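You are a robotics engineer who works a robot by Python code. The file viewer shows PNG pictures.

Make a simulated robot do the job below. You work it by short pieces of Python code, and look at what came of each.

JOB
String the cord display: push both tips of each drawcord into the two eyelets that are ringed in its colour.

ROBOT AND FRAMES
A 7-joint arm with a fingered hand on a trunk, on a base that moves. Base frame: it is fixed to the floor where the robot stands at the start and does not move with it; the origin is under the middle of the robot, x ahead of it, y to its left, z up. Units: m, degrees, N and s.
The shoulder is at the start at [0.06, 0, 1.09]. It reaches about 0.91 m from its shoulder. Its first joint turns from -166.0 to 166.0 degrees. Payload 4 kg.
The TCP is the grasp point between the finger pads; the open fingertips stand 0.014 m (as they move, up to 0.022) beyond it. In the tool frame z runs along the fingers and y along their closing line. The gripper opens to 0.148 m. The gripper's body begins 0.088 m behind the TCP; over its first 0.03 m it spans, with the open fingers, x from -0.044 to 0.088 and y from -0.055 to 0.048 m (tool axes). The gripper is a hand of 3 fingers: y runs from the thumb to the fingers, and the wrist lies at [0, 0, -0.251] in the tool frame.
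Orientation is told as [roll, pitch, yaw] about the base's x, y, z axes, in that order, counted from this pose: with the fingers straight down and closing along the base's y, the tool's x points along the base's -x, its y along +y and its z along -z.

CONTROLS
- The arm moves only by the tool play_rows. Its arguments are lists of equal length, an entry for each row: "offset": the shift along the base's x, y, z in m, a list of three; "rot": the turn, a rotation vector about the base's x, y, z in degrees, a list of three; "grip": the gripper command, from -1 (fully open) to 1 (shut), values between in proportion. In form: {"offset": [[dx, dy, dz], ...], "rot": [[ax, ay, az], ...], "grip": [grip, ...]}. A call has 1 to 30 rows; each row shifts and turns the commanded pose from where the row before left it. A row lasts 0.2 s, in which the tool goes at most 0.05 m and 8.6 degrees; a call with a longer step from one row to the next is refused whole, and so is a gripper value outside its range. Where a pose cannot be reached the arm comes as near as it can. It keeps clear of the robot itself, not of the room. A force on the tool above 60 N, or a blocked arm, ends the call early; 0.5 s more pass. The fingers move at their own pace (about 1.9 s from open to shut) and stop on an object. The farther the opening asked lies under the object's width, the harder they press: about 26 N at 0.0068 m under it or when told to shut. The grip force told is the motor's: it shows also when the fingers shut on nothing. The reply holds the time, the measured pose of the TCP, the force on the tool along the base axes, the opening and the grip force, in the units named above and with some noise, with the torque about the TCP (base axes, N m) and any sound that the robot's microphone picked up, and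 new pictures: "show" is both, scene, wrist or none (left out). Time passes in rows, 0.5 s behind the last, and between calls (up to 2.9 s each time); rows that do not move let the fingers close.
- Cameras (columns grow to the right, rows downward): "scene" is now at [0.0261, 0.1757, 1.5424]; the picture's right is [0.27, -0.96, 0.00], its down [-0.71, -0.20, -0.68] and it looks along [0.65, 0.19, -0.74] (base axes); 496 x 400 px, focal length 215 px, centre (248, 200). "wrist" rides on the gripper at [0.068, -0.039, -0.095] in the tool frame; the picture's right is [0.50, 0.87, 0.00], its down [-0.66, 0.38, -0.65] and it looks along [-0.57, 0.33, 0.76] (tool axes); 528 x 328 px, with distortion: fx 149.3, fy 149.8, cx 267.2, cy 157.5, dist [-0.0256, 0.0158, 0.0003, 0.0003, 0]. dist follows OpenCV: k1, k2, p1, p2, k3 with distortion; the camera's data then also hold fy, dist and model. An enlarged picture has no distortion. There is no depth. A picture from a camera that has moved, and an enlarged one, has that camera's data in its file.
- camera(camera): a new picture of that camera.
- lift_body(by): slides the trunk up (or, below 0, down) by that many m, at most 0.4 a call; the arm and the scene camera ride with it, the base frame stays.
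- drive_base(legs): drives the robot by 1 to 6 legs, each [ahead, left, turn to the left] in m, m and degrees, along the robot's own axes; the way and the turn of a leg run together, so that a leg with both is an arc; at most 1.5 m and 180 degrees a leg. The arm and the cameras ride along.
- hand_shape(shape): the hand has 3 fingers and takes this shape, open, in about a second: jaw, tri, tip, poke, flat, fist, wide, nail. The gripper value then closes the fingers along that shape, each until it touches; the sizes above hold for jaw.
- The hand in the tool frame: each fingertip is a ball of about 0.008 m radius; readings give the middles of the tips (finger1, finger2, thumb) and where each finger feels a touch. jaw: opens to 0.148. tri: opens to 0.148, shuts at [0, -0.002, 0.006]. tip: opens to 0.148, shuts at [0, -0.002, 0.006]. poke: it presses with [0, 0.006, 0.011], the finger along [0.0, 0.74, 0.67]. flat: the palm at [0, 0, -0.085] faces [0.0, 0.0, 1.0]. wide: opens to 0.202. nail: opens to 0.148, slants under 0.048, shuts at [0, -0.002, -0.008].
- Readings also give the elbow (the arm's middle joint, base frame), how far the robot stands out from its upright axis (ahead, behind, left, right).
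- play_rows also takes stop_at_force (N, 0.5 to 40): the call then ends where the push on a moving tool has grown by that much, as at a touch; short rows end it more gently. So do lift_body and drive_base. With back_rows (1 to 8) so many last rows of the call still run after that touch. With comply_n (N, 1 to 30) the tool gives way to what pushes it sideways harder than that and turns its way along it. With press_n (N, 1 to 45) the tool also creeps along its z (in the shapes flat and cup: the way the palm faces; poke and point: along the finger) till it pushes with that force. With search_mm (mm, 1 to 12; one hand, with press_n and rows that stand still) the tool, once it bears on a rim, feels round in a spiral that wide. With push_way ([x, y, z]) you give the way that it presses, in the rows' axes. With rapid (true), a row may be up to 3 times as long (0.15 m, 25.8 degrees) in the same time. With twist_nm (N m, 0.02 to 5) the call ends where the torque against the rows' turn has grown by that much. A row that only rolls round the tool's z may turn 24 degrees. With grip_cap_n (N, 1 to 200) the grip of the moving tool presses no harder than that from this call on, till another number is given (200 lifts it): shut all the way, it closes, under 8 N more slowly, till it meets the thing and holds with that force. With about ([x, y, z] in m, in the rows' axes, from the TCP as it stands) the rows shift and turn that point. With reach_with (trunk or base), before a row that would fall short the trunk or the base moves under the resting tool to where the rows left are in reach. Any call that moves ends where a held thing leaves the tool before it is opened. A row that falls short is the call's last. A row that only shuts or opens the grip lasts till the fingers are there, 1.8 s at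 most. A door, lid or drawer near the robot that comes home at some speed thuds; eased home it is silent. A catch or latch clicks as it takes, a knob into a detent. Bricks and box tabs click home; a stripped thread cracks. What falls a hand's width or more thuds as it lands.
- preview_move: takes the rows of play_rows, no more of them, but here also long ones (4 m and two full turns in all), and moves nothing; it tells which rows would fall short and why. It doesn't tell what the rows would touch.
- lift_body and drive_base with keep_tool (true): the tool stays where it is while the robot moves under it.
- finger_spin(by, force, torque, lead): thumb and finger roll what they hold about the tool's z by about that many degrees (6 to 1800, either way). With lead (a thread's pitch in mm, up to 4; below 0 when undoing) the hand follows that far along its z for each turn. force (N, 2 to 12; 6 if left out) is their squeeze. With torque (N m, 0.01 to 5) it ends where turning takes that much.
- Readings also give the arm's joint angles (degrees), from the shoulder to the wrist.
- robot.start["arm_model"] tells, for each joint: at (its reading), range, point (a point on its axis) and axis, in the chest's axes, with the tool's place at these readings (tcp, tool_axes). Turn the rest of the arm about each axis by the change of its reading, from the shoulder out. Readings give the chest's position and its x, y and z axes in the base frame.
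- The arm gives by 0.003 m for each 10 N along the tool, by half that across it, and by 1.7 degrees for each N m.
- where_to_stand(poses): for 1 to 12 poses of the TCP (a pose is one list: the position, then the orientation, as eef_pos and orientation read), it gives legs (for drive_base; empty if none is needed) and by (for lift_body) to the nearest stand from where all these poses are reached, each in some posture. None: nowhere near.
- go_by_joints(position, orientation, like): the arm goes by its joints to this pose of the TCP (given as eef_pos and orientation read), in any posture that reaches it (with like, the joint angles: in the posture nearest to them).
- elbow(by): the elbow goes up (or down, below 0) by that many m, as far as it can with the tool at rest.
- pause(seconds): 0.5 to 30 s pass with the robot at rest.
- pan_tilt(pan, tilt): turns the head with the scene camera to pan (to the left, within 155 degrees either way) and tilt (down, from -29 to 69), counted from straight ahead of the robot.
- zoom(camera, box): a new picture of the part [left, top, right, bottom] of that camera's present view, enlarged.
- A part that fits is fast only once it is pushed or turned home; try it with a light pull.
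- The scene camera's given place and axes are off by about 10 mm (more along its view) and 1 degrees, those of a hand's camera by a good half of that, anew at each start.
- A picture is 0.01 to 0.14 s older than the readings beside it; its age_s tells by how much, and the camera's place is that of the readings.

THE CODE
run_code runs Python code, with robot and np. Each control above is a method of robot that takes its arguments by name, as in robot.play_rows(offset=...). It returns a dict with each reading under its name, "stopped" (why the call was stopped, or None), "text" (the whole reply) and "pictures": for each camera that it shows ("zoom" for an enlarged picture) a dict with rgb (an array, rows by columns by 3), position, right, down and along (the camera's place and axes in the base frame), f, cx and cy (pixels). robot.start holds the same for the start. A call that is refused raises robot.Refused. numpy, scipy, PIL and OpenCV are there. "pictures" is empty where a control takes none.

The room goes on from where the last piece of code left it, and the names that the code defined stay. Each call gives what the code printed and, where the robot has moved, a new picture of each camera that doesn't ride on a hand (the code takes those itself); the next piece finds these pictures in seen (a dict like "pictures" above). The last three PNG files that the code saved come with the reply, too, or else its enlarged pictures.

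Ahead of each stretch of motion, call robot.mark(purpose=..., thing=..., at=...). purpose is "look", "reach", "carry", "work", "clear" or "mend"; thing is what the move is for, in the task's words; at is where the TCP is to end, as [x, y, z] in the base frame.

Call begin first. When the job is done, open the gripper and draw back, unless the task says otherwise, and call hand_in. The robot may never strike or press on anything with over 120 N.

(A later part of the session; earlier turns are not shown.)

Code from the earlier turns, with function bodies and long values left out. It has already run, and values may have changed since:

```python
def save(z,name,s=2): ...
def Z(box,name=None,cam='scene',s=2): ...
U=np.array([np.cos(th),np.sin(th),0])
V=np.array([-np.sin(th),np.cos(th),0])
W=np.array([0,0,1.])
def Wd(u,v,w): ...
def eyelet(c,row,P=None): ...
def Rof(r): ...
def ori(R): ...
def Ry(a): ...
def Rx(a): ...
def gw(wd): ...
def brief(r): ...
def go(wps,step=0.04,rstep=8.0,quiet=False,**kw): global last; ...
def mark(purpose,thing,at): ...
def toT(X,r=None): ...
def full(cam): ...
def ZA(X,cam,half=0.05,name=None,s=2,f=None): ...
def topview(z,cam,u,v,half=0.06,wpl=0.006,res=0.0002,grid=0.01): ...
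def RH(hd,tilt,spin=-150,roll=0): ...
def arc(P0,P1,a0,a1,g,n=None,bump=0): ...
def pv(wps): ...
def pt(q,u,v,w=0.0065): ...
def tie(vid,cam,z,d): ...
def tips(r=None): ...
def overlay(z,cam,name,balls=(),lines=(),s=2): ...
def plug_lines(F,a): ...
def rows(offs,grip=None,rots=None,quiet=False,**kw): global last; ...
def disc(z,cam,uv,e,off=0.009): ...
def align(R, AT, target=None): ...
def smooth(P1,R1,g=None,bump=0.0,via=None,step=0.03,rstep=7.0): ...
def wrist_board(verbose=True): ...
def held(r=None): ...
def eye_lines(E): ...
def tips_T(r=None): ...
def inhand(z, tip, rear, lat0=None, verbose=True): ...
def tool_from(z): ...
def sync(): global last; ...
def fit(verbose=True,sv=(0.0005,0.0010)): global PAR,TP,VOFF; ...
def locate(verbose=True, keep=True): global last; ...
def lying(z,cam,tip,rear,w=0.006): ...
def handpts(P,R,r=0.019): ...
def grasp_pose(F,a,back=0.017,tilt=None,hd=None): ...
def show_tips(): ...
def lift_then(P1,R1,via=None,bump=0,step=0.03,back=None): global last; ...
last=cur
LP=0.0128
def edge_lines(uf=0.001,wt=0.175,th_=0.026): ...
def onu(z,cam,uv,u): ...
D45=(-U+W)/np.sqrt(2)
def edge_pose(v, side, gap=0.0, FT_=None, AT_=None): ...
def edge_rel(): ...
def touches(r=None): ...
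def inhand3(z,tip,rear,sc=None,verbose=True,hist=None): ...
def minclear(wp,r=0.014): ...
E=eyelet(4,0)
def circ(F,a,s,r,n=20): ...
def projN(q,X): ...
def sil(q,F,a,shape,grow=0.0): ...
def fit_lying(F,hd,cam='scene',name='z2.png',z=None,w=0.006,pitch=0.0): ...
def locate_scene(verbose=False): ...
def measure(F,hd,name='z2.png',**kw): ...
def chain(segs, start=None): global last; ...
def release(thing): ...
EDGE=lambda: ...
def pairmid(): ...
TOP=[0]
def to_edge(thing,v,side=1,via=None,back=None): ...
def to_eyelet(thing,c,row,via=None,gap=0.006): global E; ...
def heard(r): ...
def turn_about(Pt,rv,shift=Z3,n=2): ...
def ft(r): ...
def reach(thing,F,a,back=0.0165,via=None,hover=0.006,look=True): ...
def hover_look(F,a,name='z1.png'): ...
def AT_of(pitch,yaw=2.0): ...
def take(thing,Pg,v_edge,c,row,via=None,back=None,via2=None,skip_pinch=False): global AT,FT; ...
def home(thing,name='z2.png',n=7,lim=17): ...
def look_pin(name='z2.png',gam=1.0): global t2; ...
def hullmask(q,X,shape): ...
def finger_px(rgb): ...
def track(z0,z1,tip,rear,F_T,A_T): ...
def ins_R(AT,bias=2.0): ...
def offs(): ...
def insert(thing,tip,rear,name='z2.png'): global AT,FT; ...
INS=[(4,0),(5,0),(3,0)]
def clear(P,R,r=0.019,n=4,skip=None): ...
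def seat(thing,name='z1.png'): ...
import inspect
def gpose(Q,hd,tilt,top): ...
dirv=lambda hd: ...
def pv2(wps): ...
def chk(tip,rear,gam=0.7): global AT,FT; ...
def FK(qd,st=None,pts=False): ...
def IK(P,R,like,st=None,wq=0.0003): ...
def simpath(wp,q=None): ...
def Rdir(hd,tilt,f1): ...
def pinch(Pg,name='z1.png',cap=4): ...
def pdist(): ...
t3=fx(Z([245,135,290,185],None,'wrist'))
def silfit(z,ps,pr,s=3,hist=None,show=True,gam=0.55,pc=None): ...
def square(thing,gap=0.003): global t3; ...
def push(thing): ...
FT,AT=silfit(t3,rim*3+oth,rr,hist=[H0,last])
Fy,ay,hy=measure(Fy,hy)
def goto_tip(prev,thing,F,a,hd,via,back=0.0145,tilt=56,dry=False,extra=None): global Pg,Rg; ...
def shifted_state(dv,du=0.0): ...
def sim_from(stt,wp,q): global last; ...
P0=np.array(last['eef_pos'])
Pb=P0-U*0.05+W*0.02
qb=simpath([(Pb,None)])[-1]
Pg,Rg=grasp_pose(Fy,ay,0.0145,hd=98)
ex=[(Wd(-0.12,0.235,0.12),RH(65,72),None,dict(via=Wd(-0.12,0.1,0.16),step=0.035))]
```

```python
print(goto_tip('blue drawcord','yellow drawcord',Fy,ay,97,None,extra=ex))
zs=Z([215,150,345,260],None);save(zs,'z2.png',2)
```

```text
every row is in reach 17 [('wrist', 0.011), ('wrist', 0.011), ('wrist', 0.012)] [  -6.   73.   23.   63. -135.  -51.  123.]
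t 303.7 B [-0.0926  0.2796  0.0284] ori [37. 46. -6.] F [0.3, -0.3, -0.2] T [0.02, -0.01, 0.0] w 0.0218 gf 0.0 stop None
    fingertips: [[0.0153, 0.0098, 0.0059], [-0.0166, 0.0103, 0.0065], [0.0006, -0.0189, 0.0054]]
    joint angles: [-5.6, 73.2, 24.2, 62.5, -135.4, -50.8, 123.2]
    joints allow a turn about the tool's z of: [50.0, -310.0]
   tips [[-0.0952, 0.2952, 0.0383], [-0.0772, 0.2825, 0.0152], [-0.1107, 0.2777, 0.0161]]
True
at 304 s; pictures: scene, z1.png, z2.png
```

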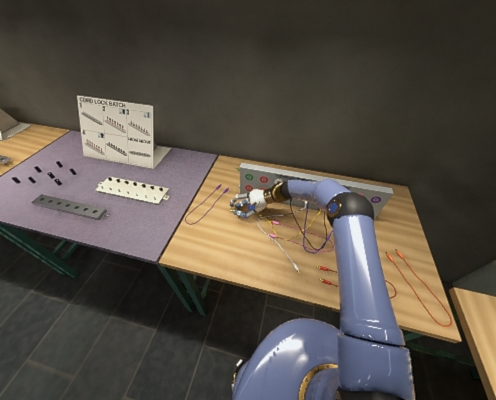

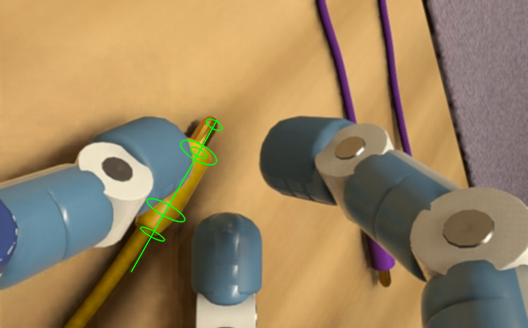

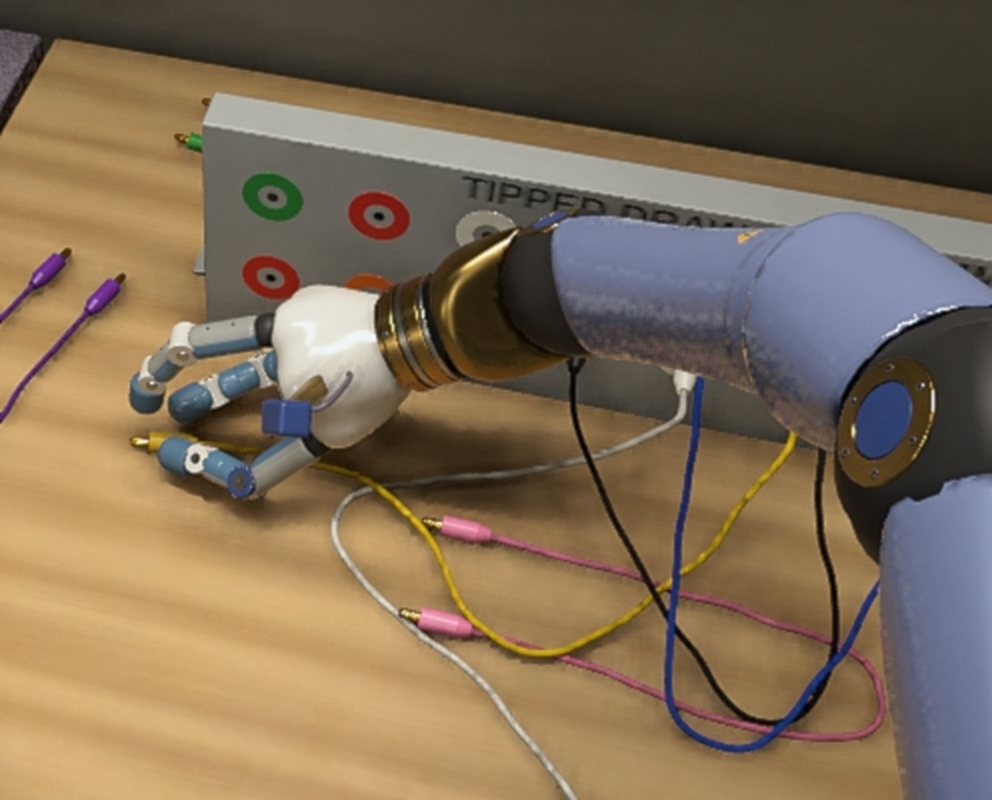

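```python
z=Z([215,100,335,200],None,'wrist')
Fy,ay,hy=lying(z,'wrist',(2*204,2*130),(2*141,2*226));overlay(z,'wrist','z2.png',lines=plug_lines(Fy,ay),s=2)
Pg,Rg=grasp_pose(Fy,ay,0.0145,hd=97)
print(pinch(Pg));show_tips()
```

```text
F [-0.1007  0.2924  0.006 ] hd 100.2 len 0.0354
pinch dist 0.023 h 0.0101 [True, True] top touch False gf 3.4 Fz 3.0 None
True
   tips [[-0.1011, 0.2861, 0.0212], [-0.0872, 0.2816, 0.0095], [-0.11, 0.2784, 0.0089]]
at 307 s; pictures: scene, z2.png, z1.png
```

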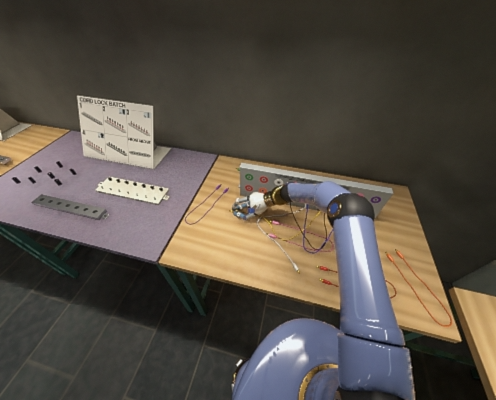

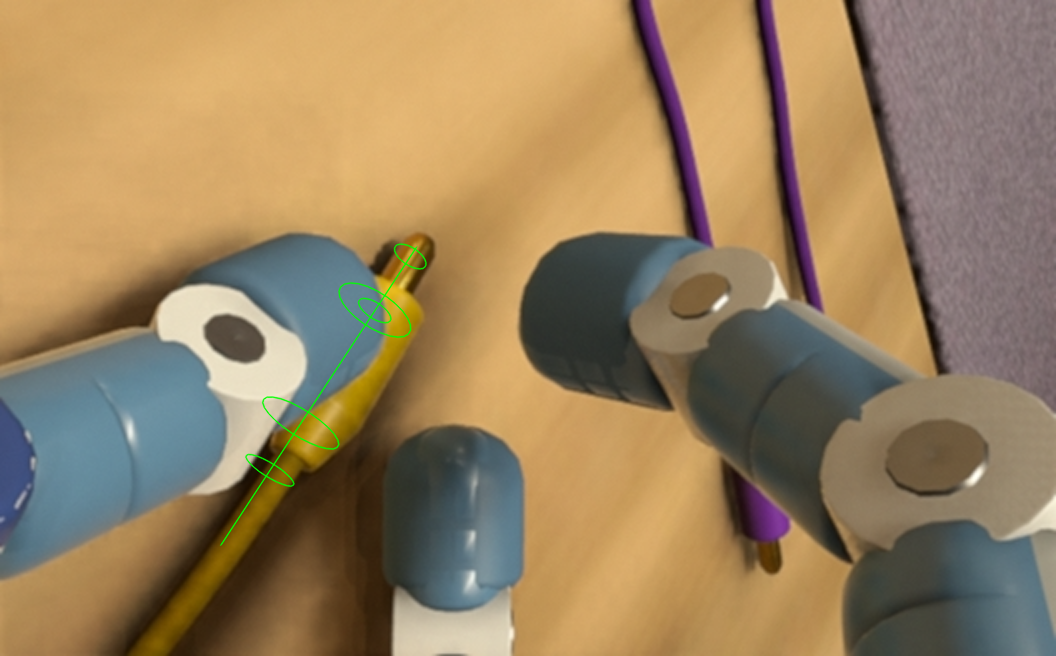

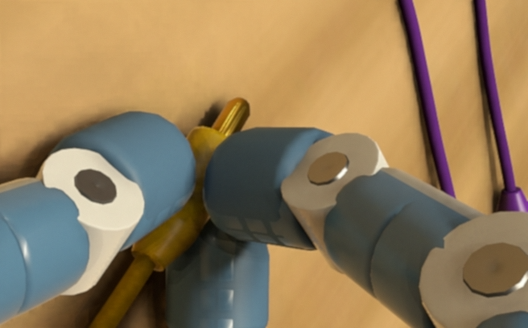

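```python
src=inspect.getsource(seat).replace("lat=b@LAT;","lat=b@LAT-0.0012;")
exec(src)
Pe,Re=edge_pose(0.2,1,0.007);print(clear(Pe,Re,0.014,n=6))
wp,_=to_edge('yellow drawcord',0.2,via=Wd(-0.12,0.25,0.2),back=-U*0.004)
Ri=ins_R(AT_of(73));Pi=eyelet(6,1)-U*0.019-Ri@np.array([0.005,0,0.02])
wp2=chain([(Pi,Ri,None,dict(via=Wd(-0.16,-0.02,0.25)))],start=(Pe+D45*0.005,Re))
print(pv2(wp+wp2),sorted(minclear(wp),key=lambda x:x[1])[:3],minclear(wp2));qs=simpath(wp+wp2);print(qs[len(wp)-1],qs[len(wp)::3],qs[-1])
```

```text
{'f2tip': 0.009, 'thtip': 0.01, 'f2dip': 0.019, 'thdip': 0.02, 'f1tip': 0.024, 'f2pip': 0.034}
every row is in reach [('f2tip', 0.009), ('wrist', 0.015), ('wrist', 0.019)] [('f2tip', 0.024), ('f2tip', 0.036), ('f2tip', 0.048), ('f2tip', 0.058), ('f2tip', 0.067), ('f2tip', 0.074), ('f2tip', 0.079), ('f2tip', 0.08), ('f2tip', 0.077), ('f2tip', 0.071), ('f2tip', 0.063), ('thtip-51', 0.029), ('thtip-51', 0.026), ('f1tip', 0.021)]
[  21.   59.   51.   88. -123.  -20.   71.] [[  33.   64.   64.   98. -116.   -9.   61.]
 [  53.   98.   93.  119. -136.   28.   64.]
 [  64.  114.   97.  132. -151.   45.   77.]
 [  71.  127.   96.  136. -162.   54.   86.]
 [  69.  138.   99.  130. -175.   61.   95.]] [  66.  141.  101.  126. -180.   63.   99.]
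at 307 s; pictures: scene
```

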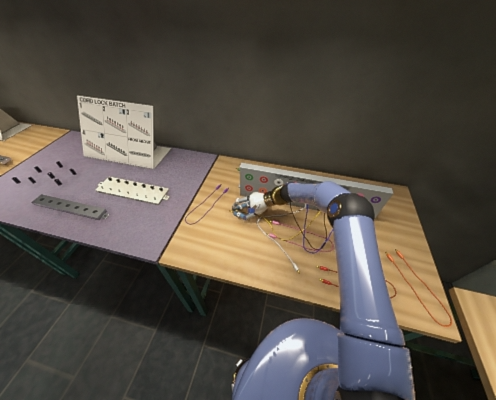

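```python
def sim_take(ve,c,row,via,via2,start=None,q=None,mid=None,pr=True):
    global last
    sv_=last
    if start is not None: last=dict(last,eef_pos=start[0],orientation=ori(start[1]))
    Pe,Re=edge_pose(ve,1,0.007);wp=lift_then(Pe,Re,via=via)
    Ri=ins_R(AT_of(73));Pi=eyelet(c,row)-U*0.019-Ri@np.array([0.005,0,0.02])
    wp2=chain((mid or [])+[(Pi,Ri,None,dict(via=via2))],start=(Pe+D45*0.005,Re))
    qs=simpath(wp+wp2,q);mc=sorted(minclear(wp)[:-1]+minclear(wp2)[:-1],key=lambda x:x[1])[:3];last=sv_
    if pr: print(ve,len(wp),len(wp2),'edge',qs[len(wp)-1],'end',qs[-1],'max j6',qs[:,5].max(),mc)
    return qs
for ve in(0.09,0.12):
    sim_take(ve,6,1,Wd(-0.12,0.2,0.2),Wd(-0.15,-0.05,0.24))
    sim_take(ve,6,1,Wd(-0.12,0.2,0.2),Wd(-0.12,-0.11,0.2),mid=[(Wd(-0.1,ve-0.09,0.22),RH(40,80),None,{})])
```

```text
0.09 12 14 edge [  31.   55.   45.   90. -124.  -33.   70.] end [ 50.  66.  54. 126.  -2. -64.  10.] max j6 -8.0 [('wrist', 0.015), ('wrist', 0.015), ('f2tip', 0.018)]
0.09 12 17 edge [  31.   55.   45.   90. -124.  -33.   70.] end [ 43.  59.  46. 126.  -2. -65.  20.] max j6 -20.0 [('wrist', 0.015), ('wrist', 0.015), ('f2tip', 0.018)]
0.12 11 14 edge [  29.   56.   47.   90. -123.  -29.   70.] end [  64.  145.  105.  126. -179.   63.   94.] max j6 63.0 [('wrist', 0.015), ('wrist', 0.015), ('f2tip', 0.021)]
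0.12 11 18 edge [  29.   56.   47.   90. -123.  -29.   70.] end [ 45.  60.  48. 126.  -2. -65.  18.] max j6 -12.0 [('wrist', 0.015), ('wrist', 0.015), ('f2tip', 0.018)]
at 307 s; pictures: none, as the robot has not moved
```

```python
def take2(thing,v_edge,c,row,via=None,back=None,via2=None,mid=None,elb=0):
    global FT,AT,E,last
    wp,Pe=to_edge(thing,v_edge,via=via,back=back)
    r=go(wp+[(None,None,None)],rstep=8.5,grip_cap_n=2.2,quiet=True);print('at edge',r['t'],r['joint angles'],r['stopped'],r['grip_force'])
    if r['stopped']: return 'carry'
    if not seat(thing): return 'seat'
    FT=np.array([0.004,0.001,0.0197]);AT=AT_of(72,0)
    E=eyelet(c,row);Ri=ins_R(AT);Pi=E-U*(LP+0.007)-Ri@FT;mark('carry',thing,E-Ri@FT)
    if elb:
        last=robot.elbow(by=elb);print('elbow',last['elbow'],last['joint angles'],last['stopped'])
    wp=chain((mid or [])+[(Pi,Ri,None,dict(via=via2))]);qs=simpath(wp);t=pv2(wp)
    if qs[:,5].max()>-10 or not t.startswith('every'): print(t,qs);return 'path'
    r=go(wp+[(None,None,None)],rstep=8.5,quiet=True);print('at eyelet',r['t'],r['joint angles'],r['stopped'],r['grip_force'])
    look_pin();return 'ok'
print(take2('yellow drawcord',0.10,6,1,via=Wd(-0.12,0.2,0.2),back=-U*0.004,via2=Wd(-0.15,-0.06,0.24),elb=0.12))
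```

```text
at edge 310.3 [29.1, 55.4, 44.2, 89.5, -123.2, -32.8, 69.5] None 1.8
edge lat,up -0.0027 0.0124 dist 0.0224
touch lat,up -0.0001 0.0089 F 2.0
pressed lat,up -0.0001 0.0012 F [-2.5, -2.9, 2.8] None
seated [True, True, True] 5.3 None
elbow [0.4788, 0.1672, 1.2929] [13.4, 46.8, 19.1, 91.0, -100.6, -46.6, 59.7] None
at eyelet 318.2 [26.4, 47.7, 25.6, 125.6, -4.3, -63.3, 41.2] None 5.1
ok
at 318 s; pictures: scene, z1.png, z2.png
```

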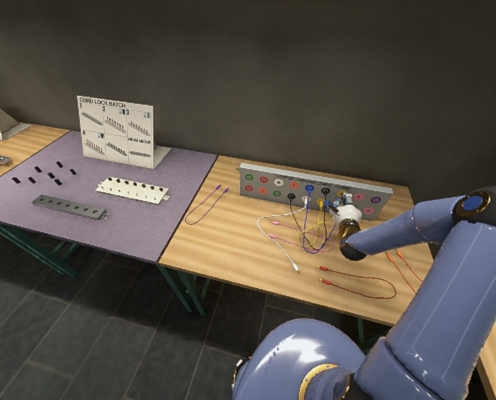

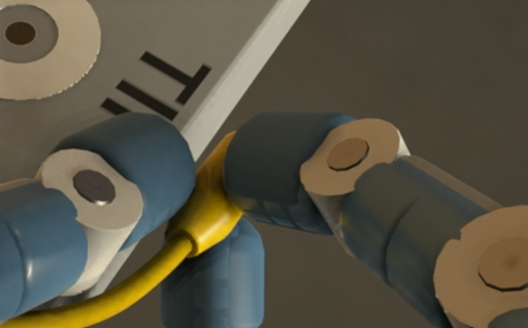

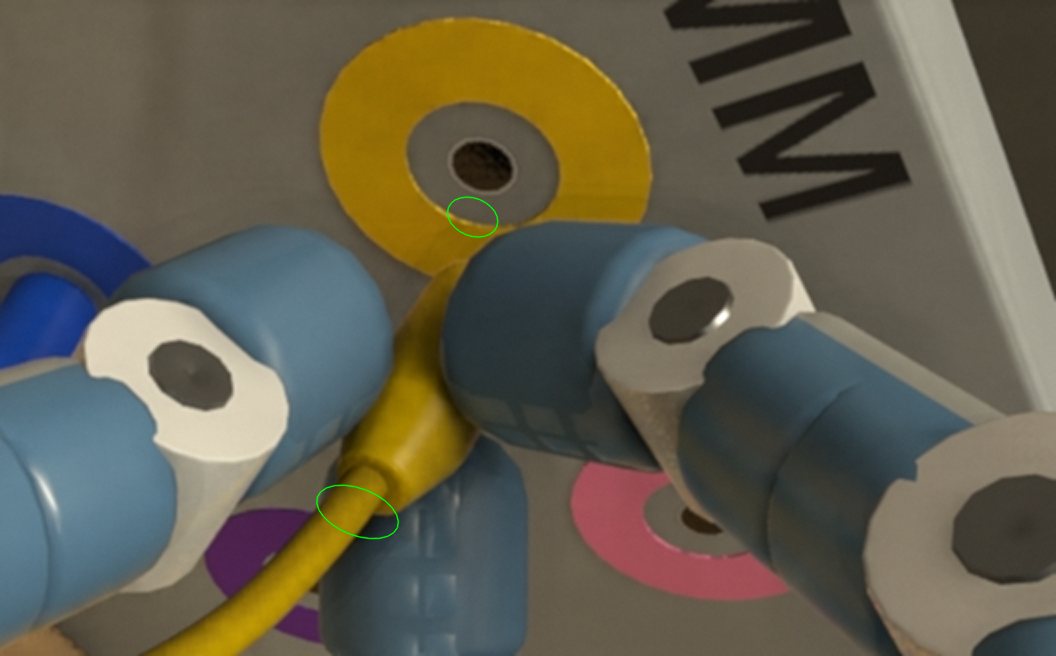

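```python
def look3(gam=0.6,lines=False):
    global t3
    fx=locate(keep=False,verbose=False);t3=fx(Z([245,135,290,185],None,'wrist'));z=t3.copy();z['rgb']=(255*(t3['rgb']/255.)**gam).astype(np.uint8)
    overlay(z,'wrist','z2.png',lines=plug_lines(*held()) if lines else [],s=3)
look3()
```

```text
at 318 s; pictures: z2.png
```

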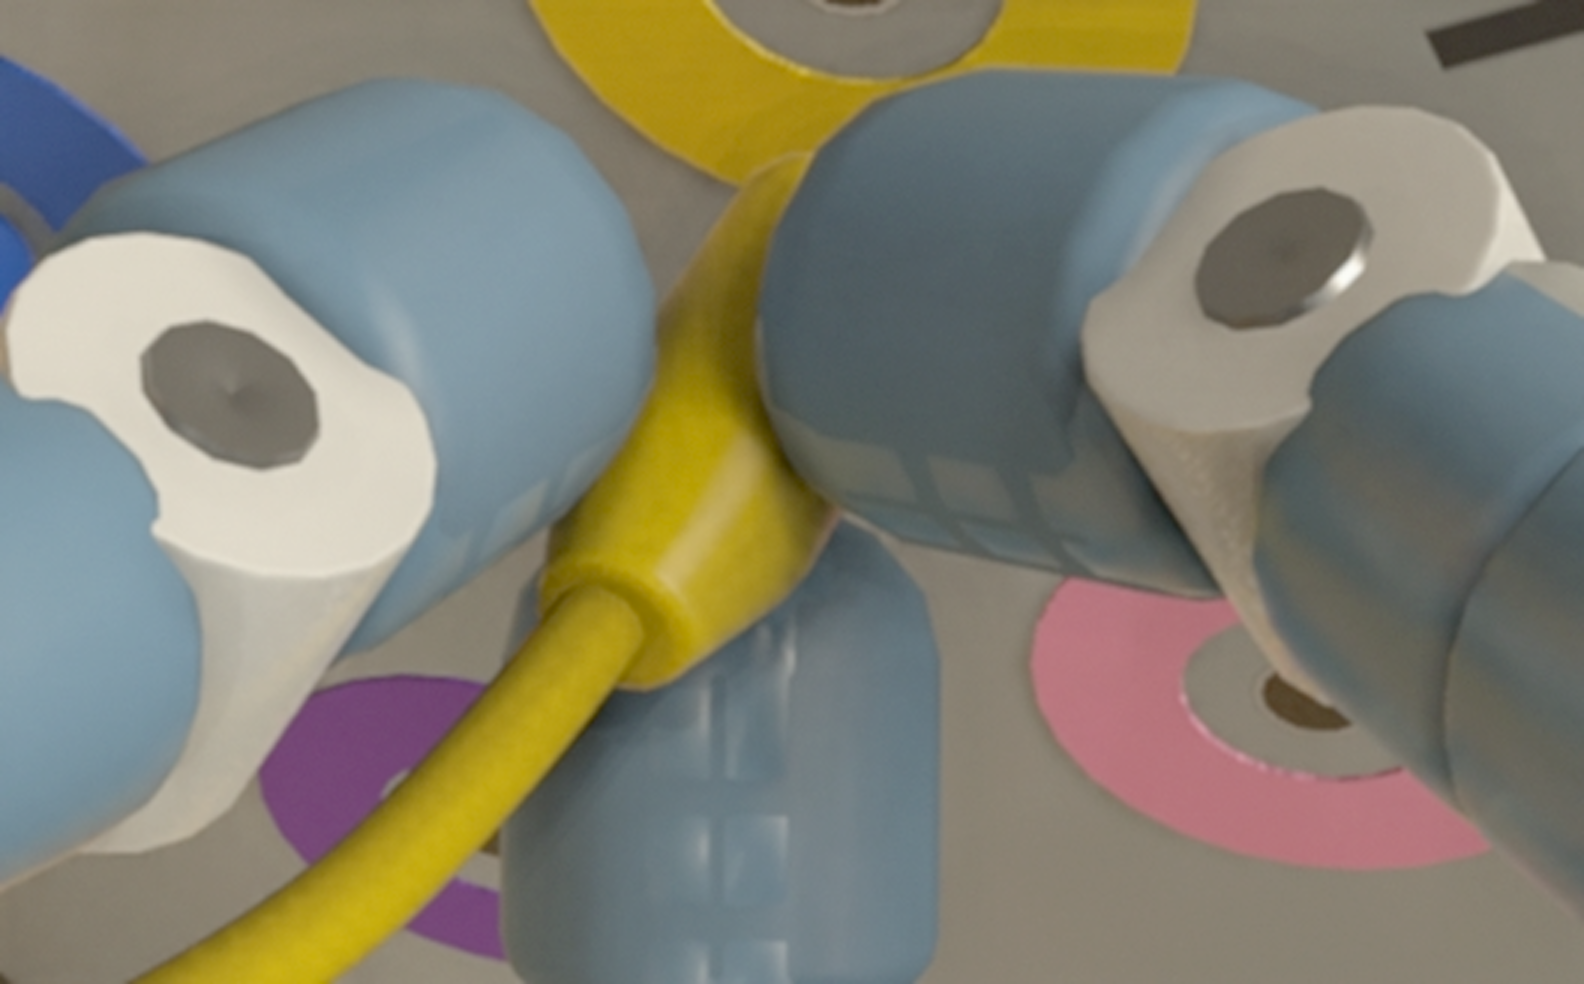

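```python
rim=[(810,152),(785,155),(762,168),(742,190)]
oth=[(700,252),(662,308),(550,535),(540,590),(838,515),(818,555),(790,592),(740,632),(685,672)];rr=[(548,578),(590,562),(640,574),(682,608),(693,645),(650,689)]
FT,AT=silfit(t3,rim*2+oth,rr);print(offs());H0=last
```

```text
FT [0.0024 0.0065 0.0218] pitch,yaw [ 71.7 -11.3] sd [0.29 0.18 0.38 0.64 0.38 0.33] tips back [-0.0148, -0.0173, -0.0211] res [ 0.5  0.   0.1 -0.   0.5  0.   0.1 -0.   0.2  0.4  1.   1.3  0.8  0.3
  1.   0.8  1.1  1.6  1.3  0.5 -0.1  0.6  0.9 -0.3 -1.6  1.6 -0.4  1.5
  0.7  1.4]
off [ -1.6 -10.1  -0.1] hd -11.7 pitch 3.5
at 318 s; pictures: z2.png
```

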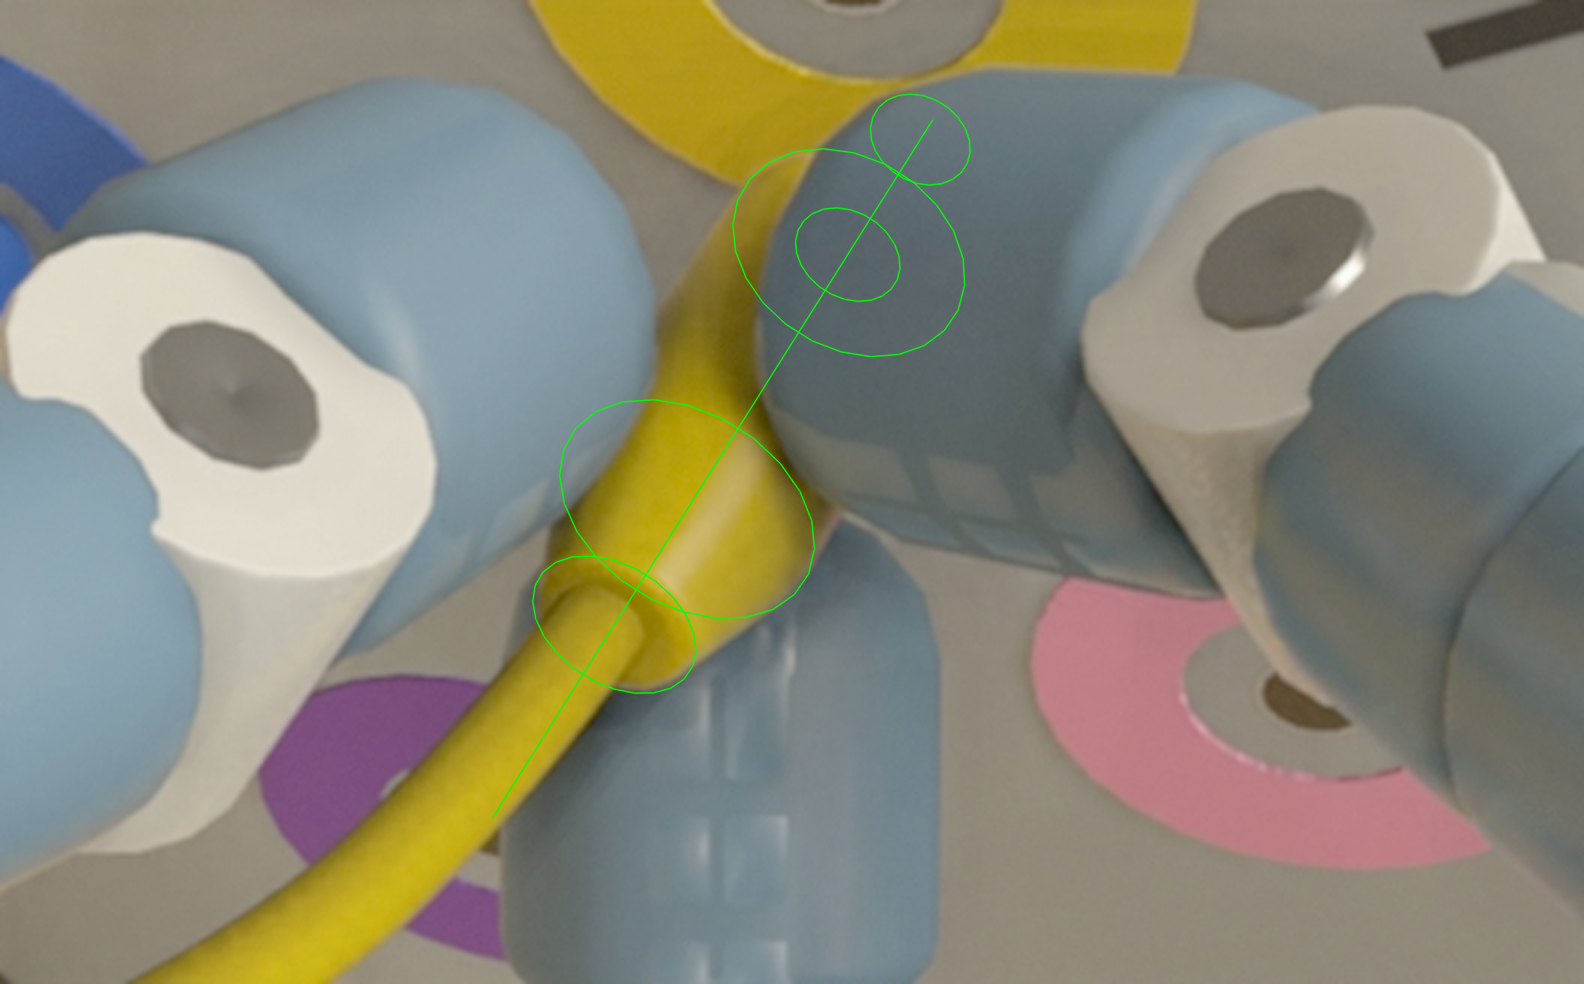

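```python
square('yellow drawcord',0.0035)
```

```text
hand at home {'f1tip': 0.005, 'f2tip': 0.008, 'thtip': 0.012, 'f1dip': 0.015, 'f2dip': 0.021}
off [-4.9  1.8  1.7] hd 0.3 pitch 2.7
at 319 s; pictures: scene, z2.png
```

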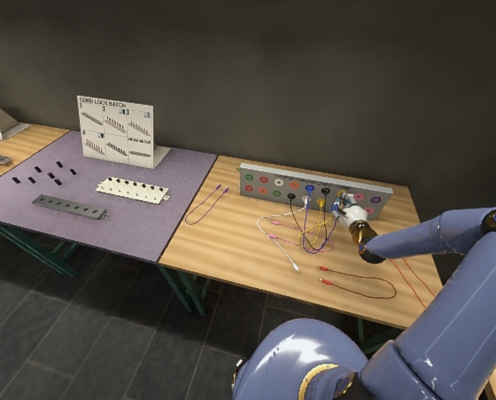

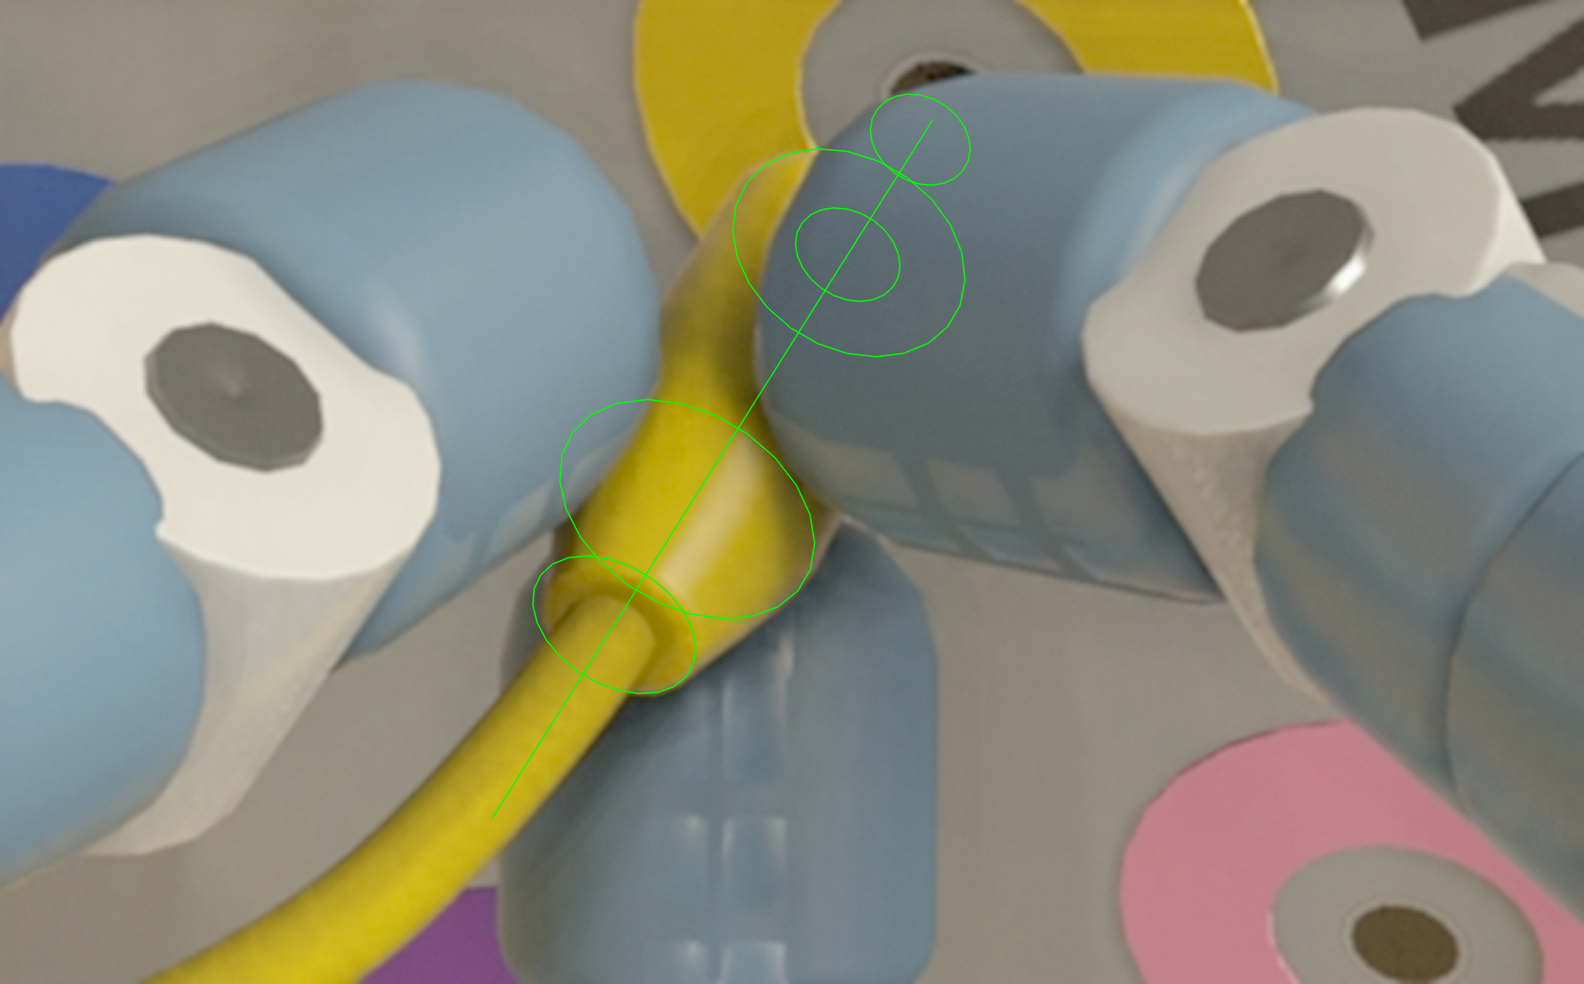

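```python
rim=[(810,150),(782,153),(757,167),(737,190)]
oth=[(697,250),(662,308),(555,535),(549,598),(838,517),(820,558),(793,598),(745,640),(692,680)];rr=[(557,586),(599,570),(649,582),(691,616),(701,653),(658,697)]
FT,AT=silfit(t3,rim*2+oth,rr,hist=[H0,last],show=False);print(offs())
print(push('yellow drawcord'))
```

```text
FT [0.0024 0.0063 0.0218] pitch,yaw [ 72.4 -10.1] sd [0.26 0.16 0.32 0.62 0.37 0.33] tips back [-0.0148, -0.0173, -0.0207] res [ 0.4 -0.   0.2  0.3  0.4 -0.   0.2  0.3  0.   0.4  0.7  1.7  1.2  0.6
  0.8  0.4  1.   1.8  1.   0.3 -0.2  0.7  0.6 -0.4 -1.8  2.  -0.4  1.5
  0.6  1.7  0.2  0.9  1.4]
off [-5.   2.3  1.4] hd 1.6 pitch 2.0
stage1 (array([-2.7,  0.4, -0.8]), array([-0.02, -0.01,  0.  ])) False off [5.3 1.2 0.4] hd 1.4 pitch 1.9
home (array([-8.3, -1.4,  1. ]), array([ 0.  , -0.01, -0.03])) ['heard: snap'] False gf 15.8
pull 2.9 [] None
virtual depth 0.0149
True
at 324 s; pictures: scene, z2.png
```

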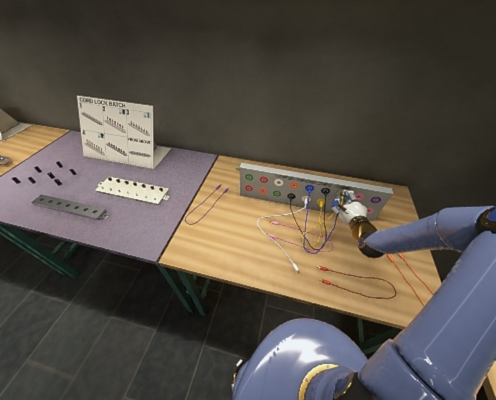

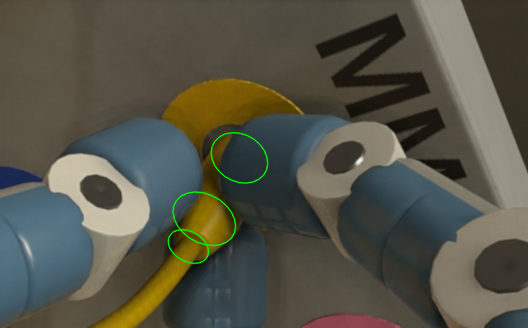

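```python
INS.append((6,1))
zs=Z([245,180,355,280],None);save(zs,'z3.png',2);print(last['joint angles'],last['elbow'])
```

```text
[33.6, 49.6, 26.2, 119.6, -26.9, -53.6, 51.3] [0.5006, 0.0771, 1.2779]
at 324 s; pictures: z3.png
```

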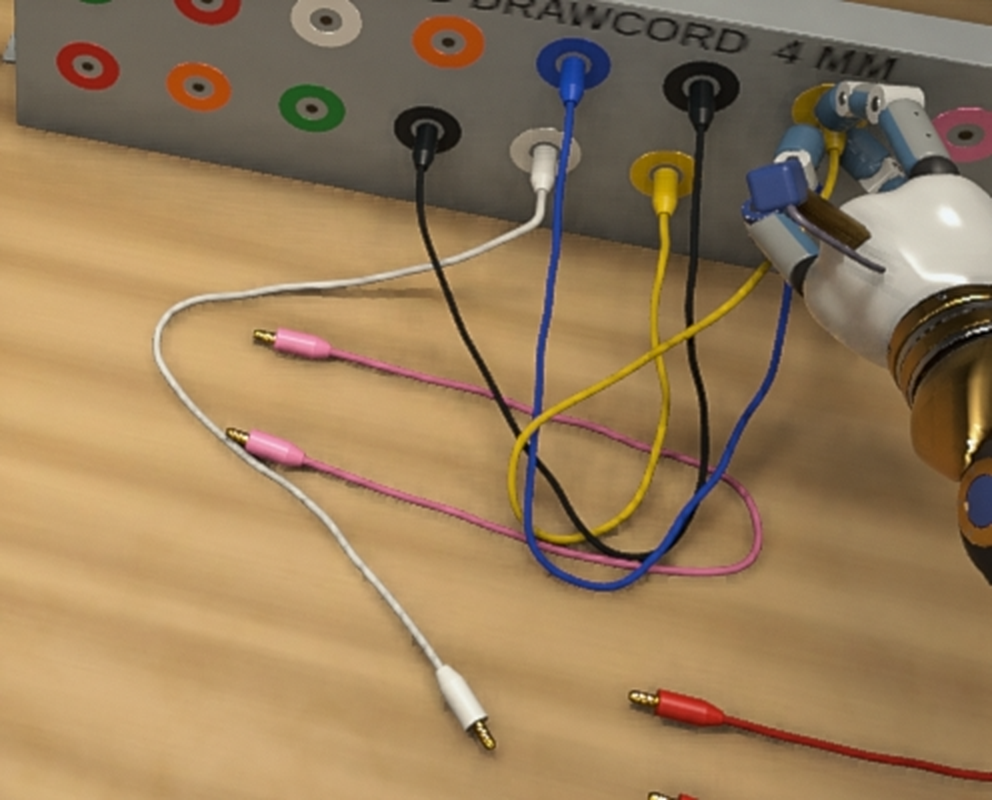

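```python
Fp,ap,hp=lying(zs,'scene',(257,337),(330,351))
Fp,ap,hp=measure(Fp,hp)
ex=[(Wd(-0.13,0.06,0.14),RH(60,70),None,dict(via=Wd(-0.13,-0.06,0.19),step=0.035))]
goto_tip('yellow drawcord','pink drawcord',Fp,ap,hp,None,extra=ex,dry=True);print(clear(Pg,Rg,n=6))
P0=np.array(last['eef_pos']);st=(P0-U*0.04+W*0.014,Rof(last));q=simpath([(st[0],None)]+chain(ex+[(Pg,Rg,None,{})],start=st))[-1]
mid=[(Wd(-0.21,-0.07,0.15),RH(55,68),None,dict(via=Wd(-0.19,0.08,0.22)))]
qs=sim_take(0.11,8,0,Wd(-0.12,0.12,0.2),Wd(-0.2,-0.24,0.09),start=(Pg,Rg),q=q,mid=mid);print(qs[::3])
```

```text
F [-0.116   0.1181  0.006 ] hd 91.2 len 0.0379
lying [-0.1146  0.118   0.006 ] hd 89.5
every row is in reach 14 [('f2tip-61', 0.026), ('f2pip-30', 0.026), ('f2pip-30', 0.029)] [  12.   62.   17.   87. -125.  -53.  104.]
{'wrist-61': 0.027, 'palm-40': 0.029, 'wrist': 0.058, 'f2pip': 0.062, 'palm': 0.065, 'f2dip': 0.074}
0.11 10 20 edge [  21.   50.   33.   91. -109.  -38.   63.] end [ 47.  63.  29. 116. -25. -59.  38.] max j6 -37.0 [('f2dip', 0.023), ('f2pip-30', 0.028), ('wrist-61', 0.029)]
[[  11.   63.   17.   85. -125.  -54.  103.]
 [  15.   53.   22.   96. -120.  -47.   93.]
 [  20.   45.   29.  101. -113.  -41.   78.]
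 [  21.   50.   33.   91. -109.  -38.   63.]
 [  33.   40.   39.  114.  -93.  -38.   59.]
 [  44.   34.   38.  129.  -88.  -44.   63.]
 [  53.   36.   32.  133.  -95.  -50.   73.]
 [  60.   41.   27.  133.  -89.  -51.   68.]
 [  62.   49.   26.  130.  -71.  -53.   56.]
 [  55.   58.   27.  123.  -45.  -56.   44.]]
at 324 s; pictures: scene, z2.png
```

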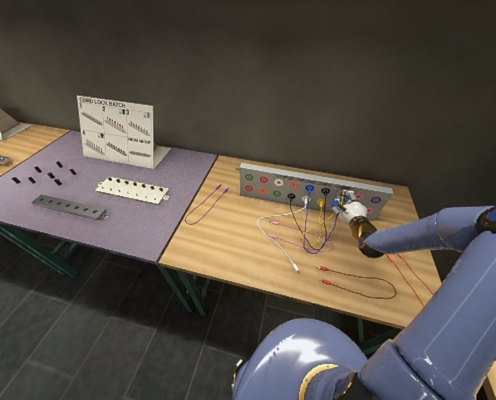

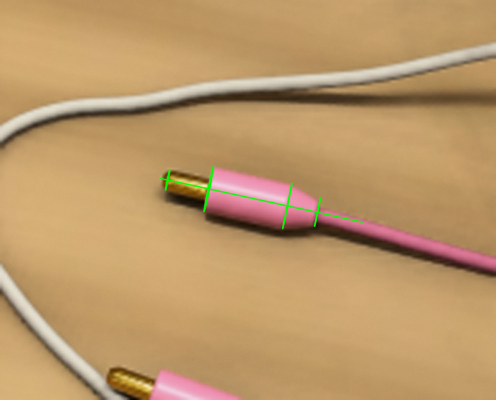

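```python
print(goto_tip('yellow drawcord','pink drawcord',Fp,ap,hp,None,extra=ex))
zs=Z([245,180,355,280],None);save(zs,'z2.png',2)
```

```text
every row is in reach 14 [('f2tip-61', 0.026), ('f2pip-30', 0.026), ('f2pip-30', 0.029)] [  12.   62.   17.   87. -125.  -53.  104.]
t 329.2 B [-0.1149  0.103   0.0275] ori [ 36.2  46.2 -14. ] F [0.4, 0.0, 0.6] T [0.01, -0.04, -0.01] w 0.0227 gf 0.1 stop None
    fingertips: [[0.0172, 0.0097, 0.0062], [-0.0165, 0.0102, 0.0066], [0.0005, -0.0176, 0.0051]]
    joint angles: [11.3, 62.3, 17.0, 86.0, -125.1, -53.1, 104.5]
    joints allow a turn about the tool's z of: [70.0, -300.0]
   tips [[-0.1131, 0.1211, 0.0397], [-0.0961, 0.1052, 0.0154], [-0.1286, 0.1047, 0.017]]
True
at 329 s; pictures: scene, z1.png, z2.png
```

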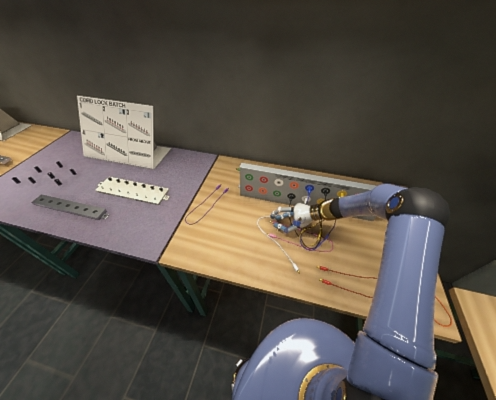

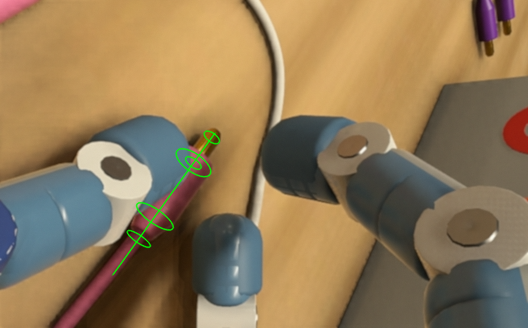

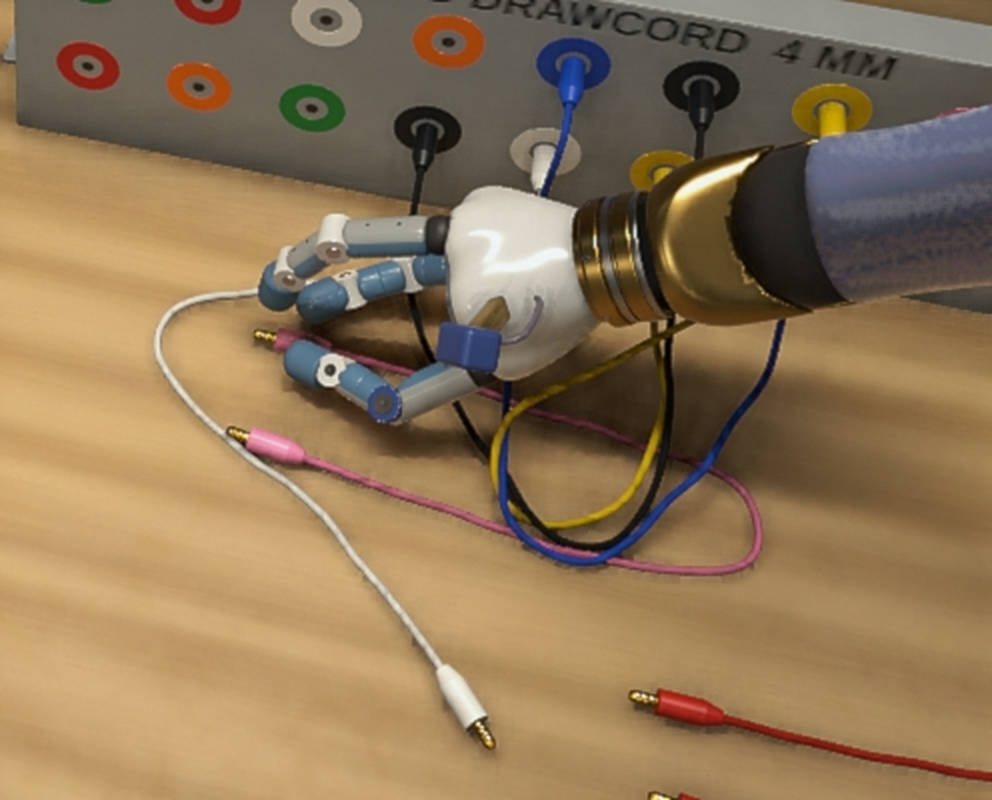

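```python
Pg,Rg=grasp_pose(Fp,ap,0.014,hd=hp)
print(pinch(Pg));show_tips()
```

```text
pinch dist 0.0219 h 0.0102 [True, True] top touch False gf 3.6 Fz 3.8 None
True
   tips [[-0.1163, 0.1094, 0.0193], [-0.1041, 0.1051, 0.0089], [-0.1259, 0.1048, 0.008]]
at 333 s; pictures: scene, z1.png
```

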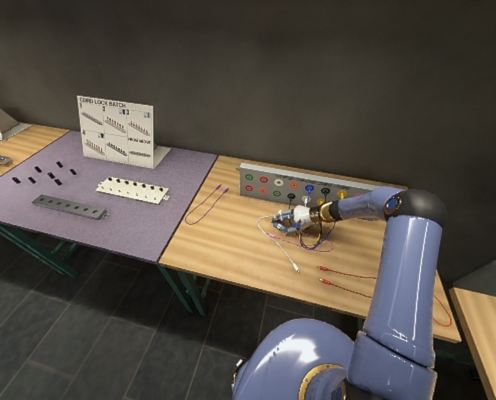

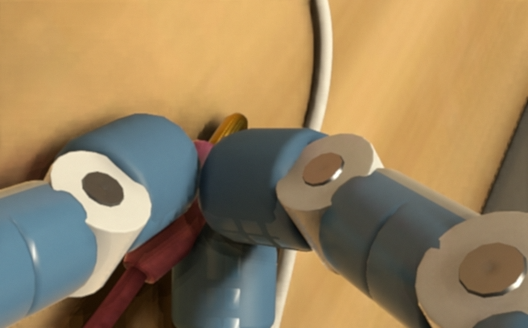

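```python
mark('carry','pink drawcord',edge_pose(0.11,1,0.007)[0])
r=rows([W*0.004,W*0.008],grip_cap_n=2.2,quiet=True);print(r['stopped'],pdist(),r['grip_force'],r['grip_width'],r.get('touch'))
save(Z([235,115,315,185],None,'wrist'),'z1.png',1)
```

```text
None 0.0229 2.2 0.0066 [None, [-0.0087, 0.002, 0.0083], [-0.0053, -0.0085, 0.0087]]
at 334 s; pictures: scene, z1.png
```

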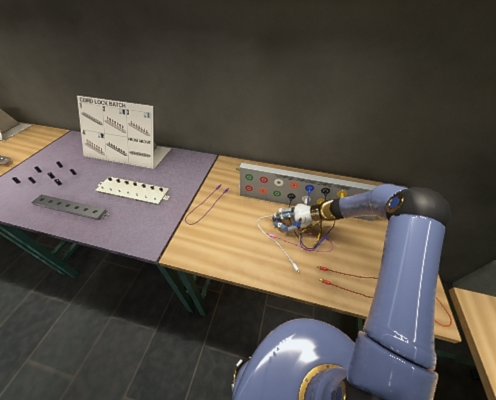

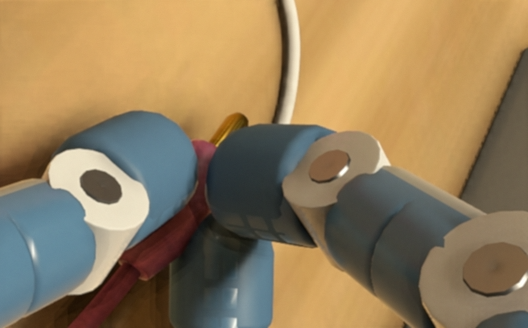

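```python
print(take2('pink drawcord',0.105,8,0,via=Wd(-0.12,0.11,0.2),via2=Wd(-0.2,-0.24,0.09),mid=mid))
zs=Z([245,180,400,290],None);save(zs,'z3.png',2)
```

```text
at edge 335.3 [15.5, 50.0, 22.0, 97.1, -118.6, -46.7, 91.1] stopped in row 6: the held thing left the tool; the commanded pose is now the measured one 0.1
carry
at 335 s; pictures: scene, z3.png
```

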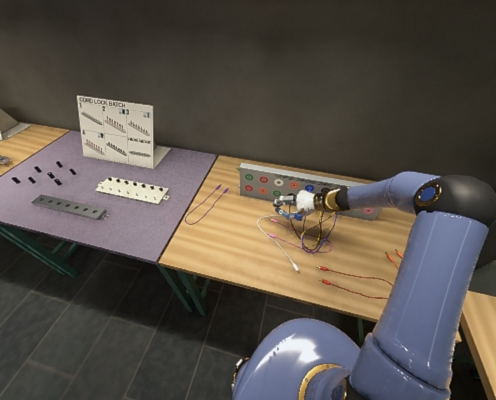

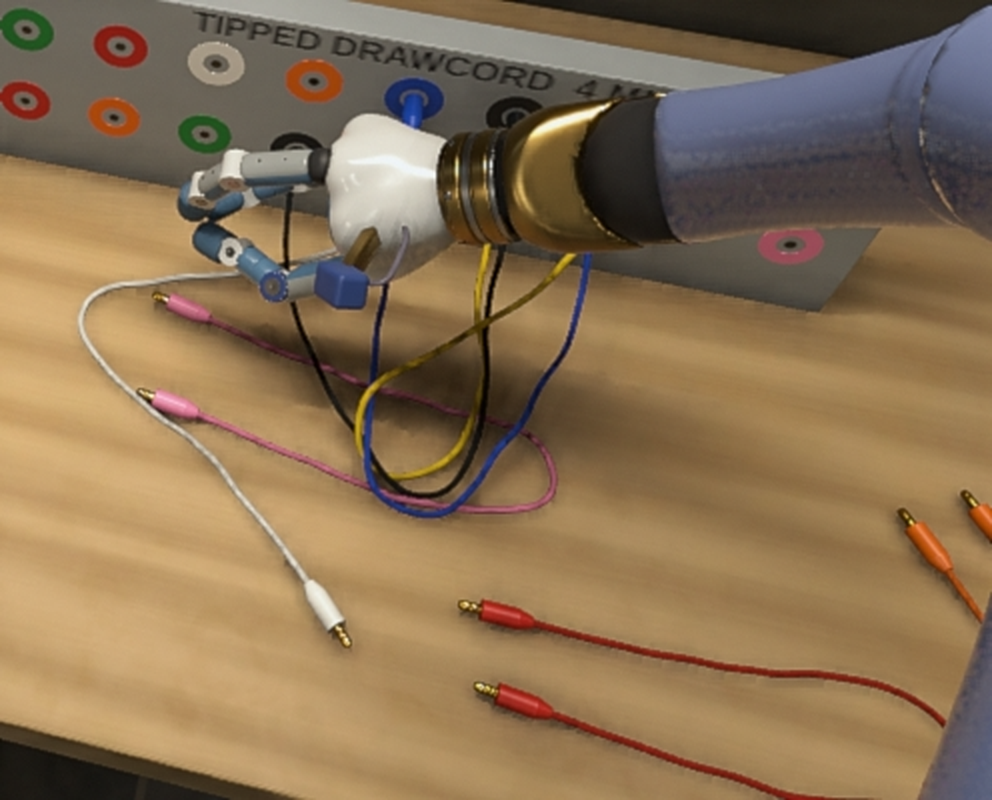

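```python
Fp,ap,hp=lying(zs,'scene',(157,297),(211,317))
Fp,ap,hp=measure(Fp,hp)
Pg,Rg=grasp_pose(Fp,ap,0.015,hd=hp);print(clear(Pg,Rg))
wp=chain([(Pg+W*0.022,Rg,gw(0.022),dict(step=0.03)),(Pg+W*0.008,Rg,None,dict(step=0.008))]);print(pv2(wp),simpath(wp)[-1])
```

```text
F [-0.1024  0.1236  0.006 ] hd 79.2 len 0.0374
lying [-0.1021  0.1246  0.006 ] hd 76.0
{'f2pip': 0.065, 'f2dip': 0.07, 'palm': 0.077, 'f2tip': 0.08}
every row is in reach [  14.   59.   21.   97. -110.  -40.   97.]
at 335 s; pictures: scene, z2.png
```

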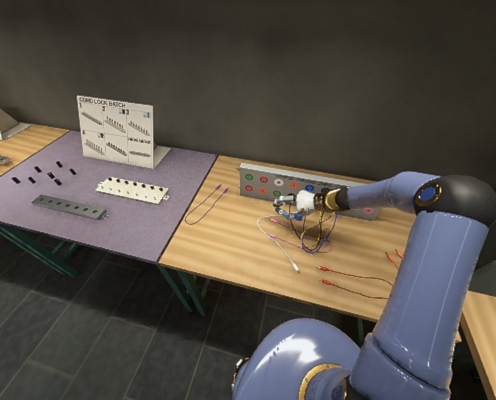

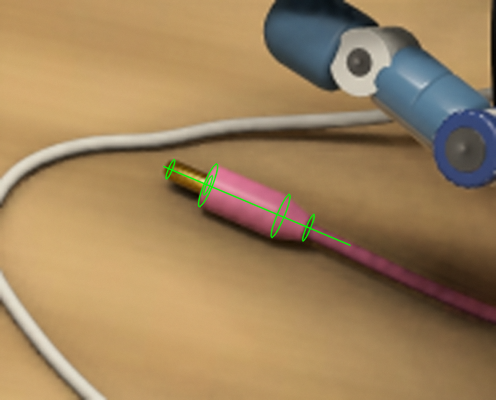

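```python
src=inspect.getsource(pinch).replace("cap=4)","cap=3,press=2.6)").replace("press_n=3.5","press_n=press").replace("press_n=2.5","press_n=1.5").replace("[g,g,g,GH,GH,GH,GH]","[g,g,g,1,1,1,1]")
exec(src)
mark('mend','pink drawcord',Pg)
r=go(wp,rstep=8.5,quiet=True);z=hover_look(Fp,ap,'z2.png')
mark('reach','pink drawcord',Pg)
print(pinch(Pg));show_tips();print(last['grip_width'],last['fingertips'],last.get('touch'))
```

```text
tips [[-0.1006, 0.1258, 0.0373], [-0.0889, 0.107, 0.0143], [-0.1206, 0.1146, 0.0146]]
pinch dist 0.0239 h 0.0107 [True, True] top touch True gf 3.3 Fz 1.9 None
False
   tips [[-0.1047, 0.1168, 0.0193], [-0.0934, 0.1084, 0.011], [-0.1168, 0.1135, 0.0099]]
0.0059 [[0.0043, 0.0022, 0.0056], [-0.0108, 0.0084, 0.0059], [0.0001, -0.0129, 0.0058]] [[-0.0003, -0.0007, 0.0092], [-0.0104, 0.0017, 0.0075], [-0.0042, -0.0076, 0.0067]]
at 340 s; pictures: scene, z2.png, z1.png
```

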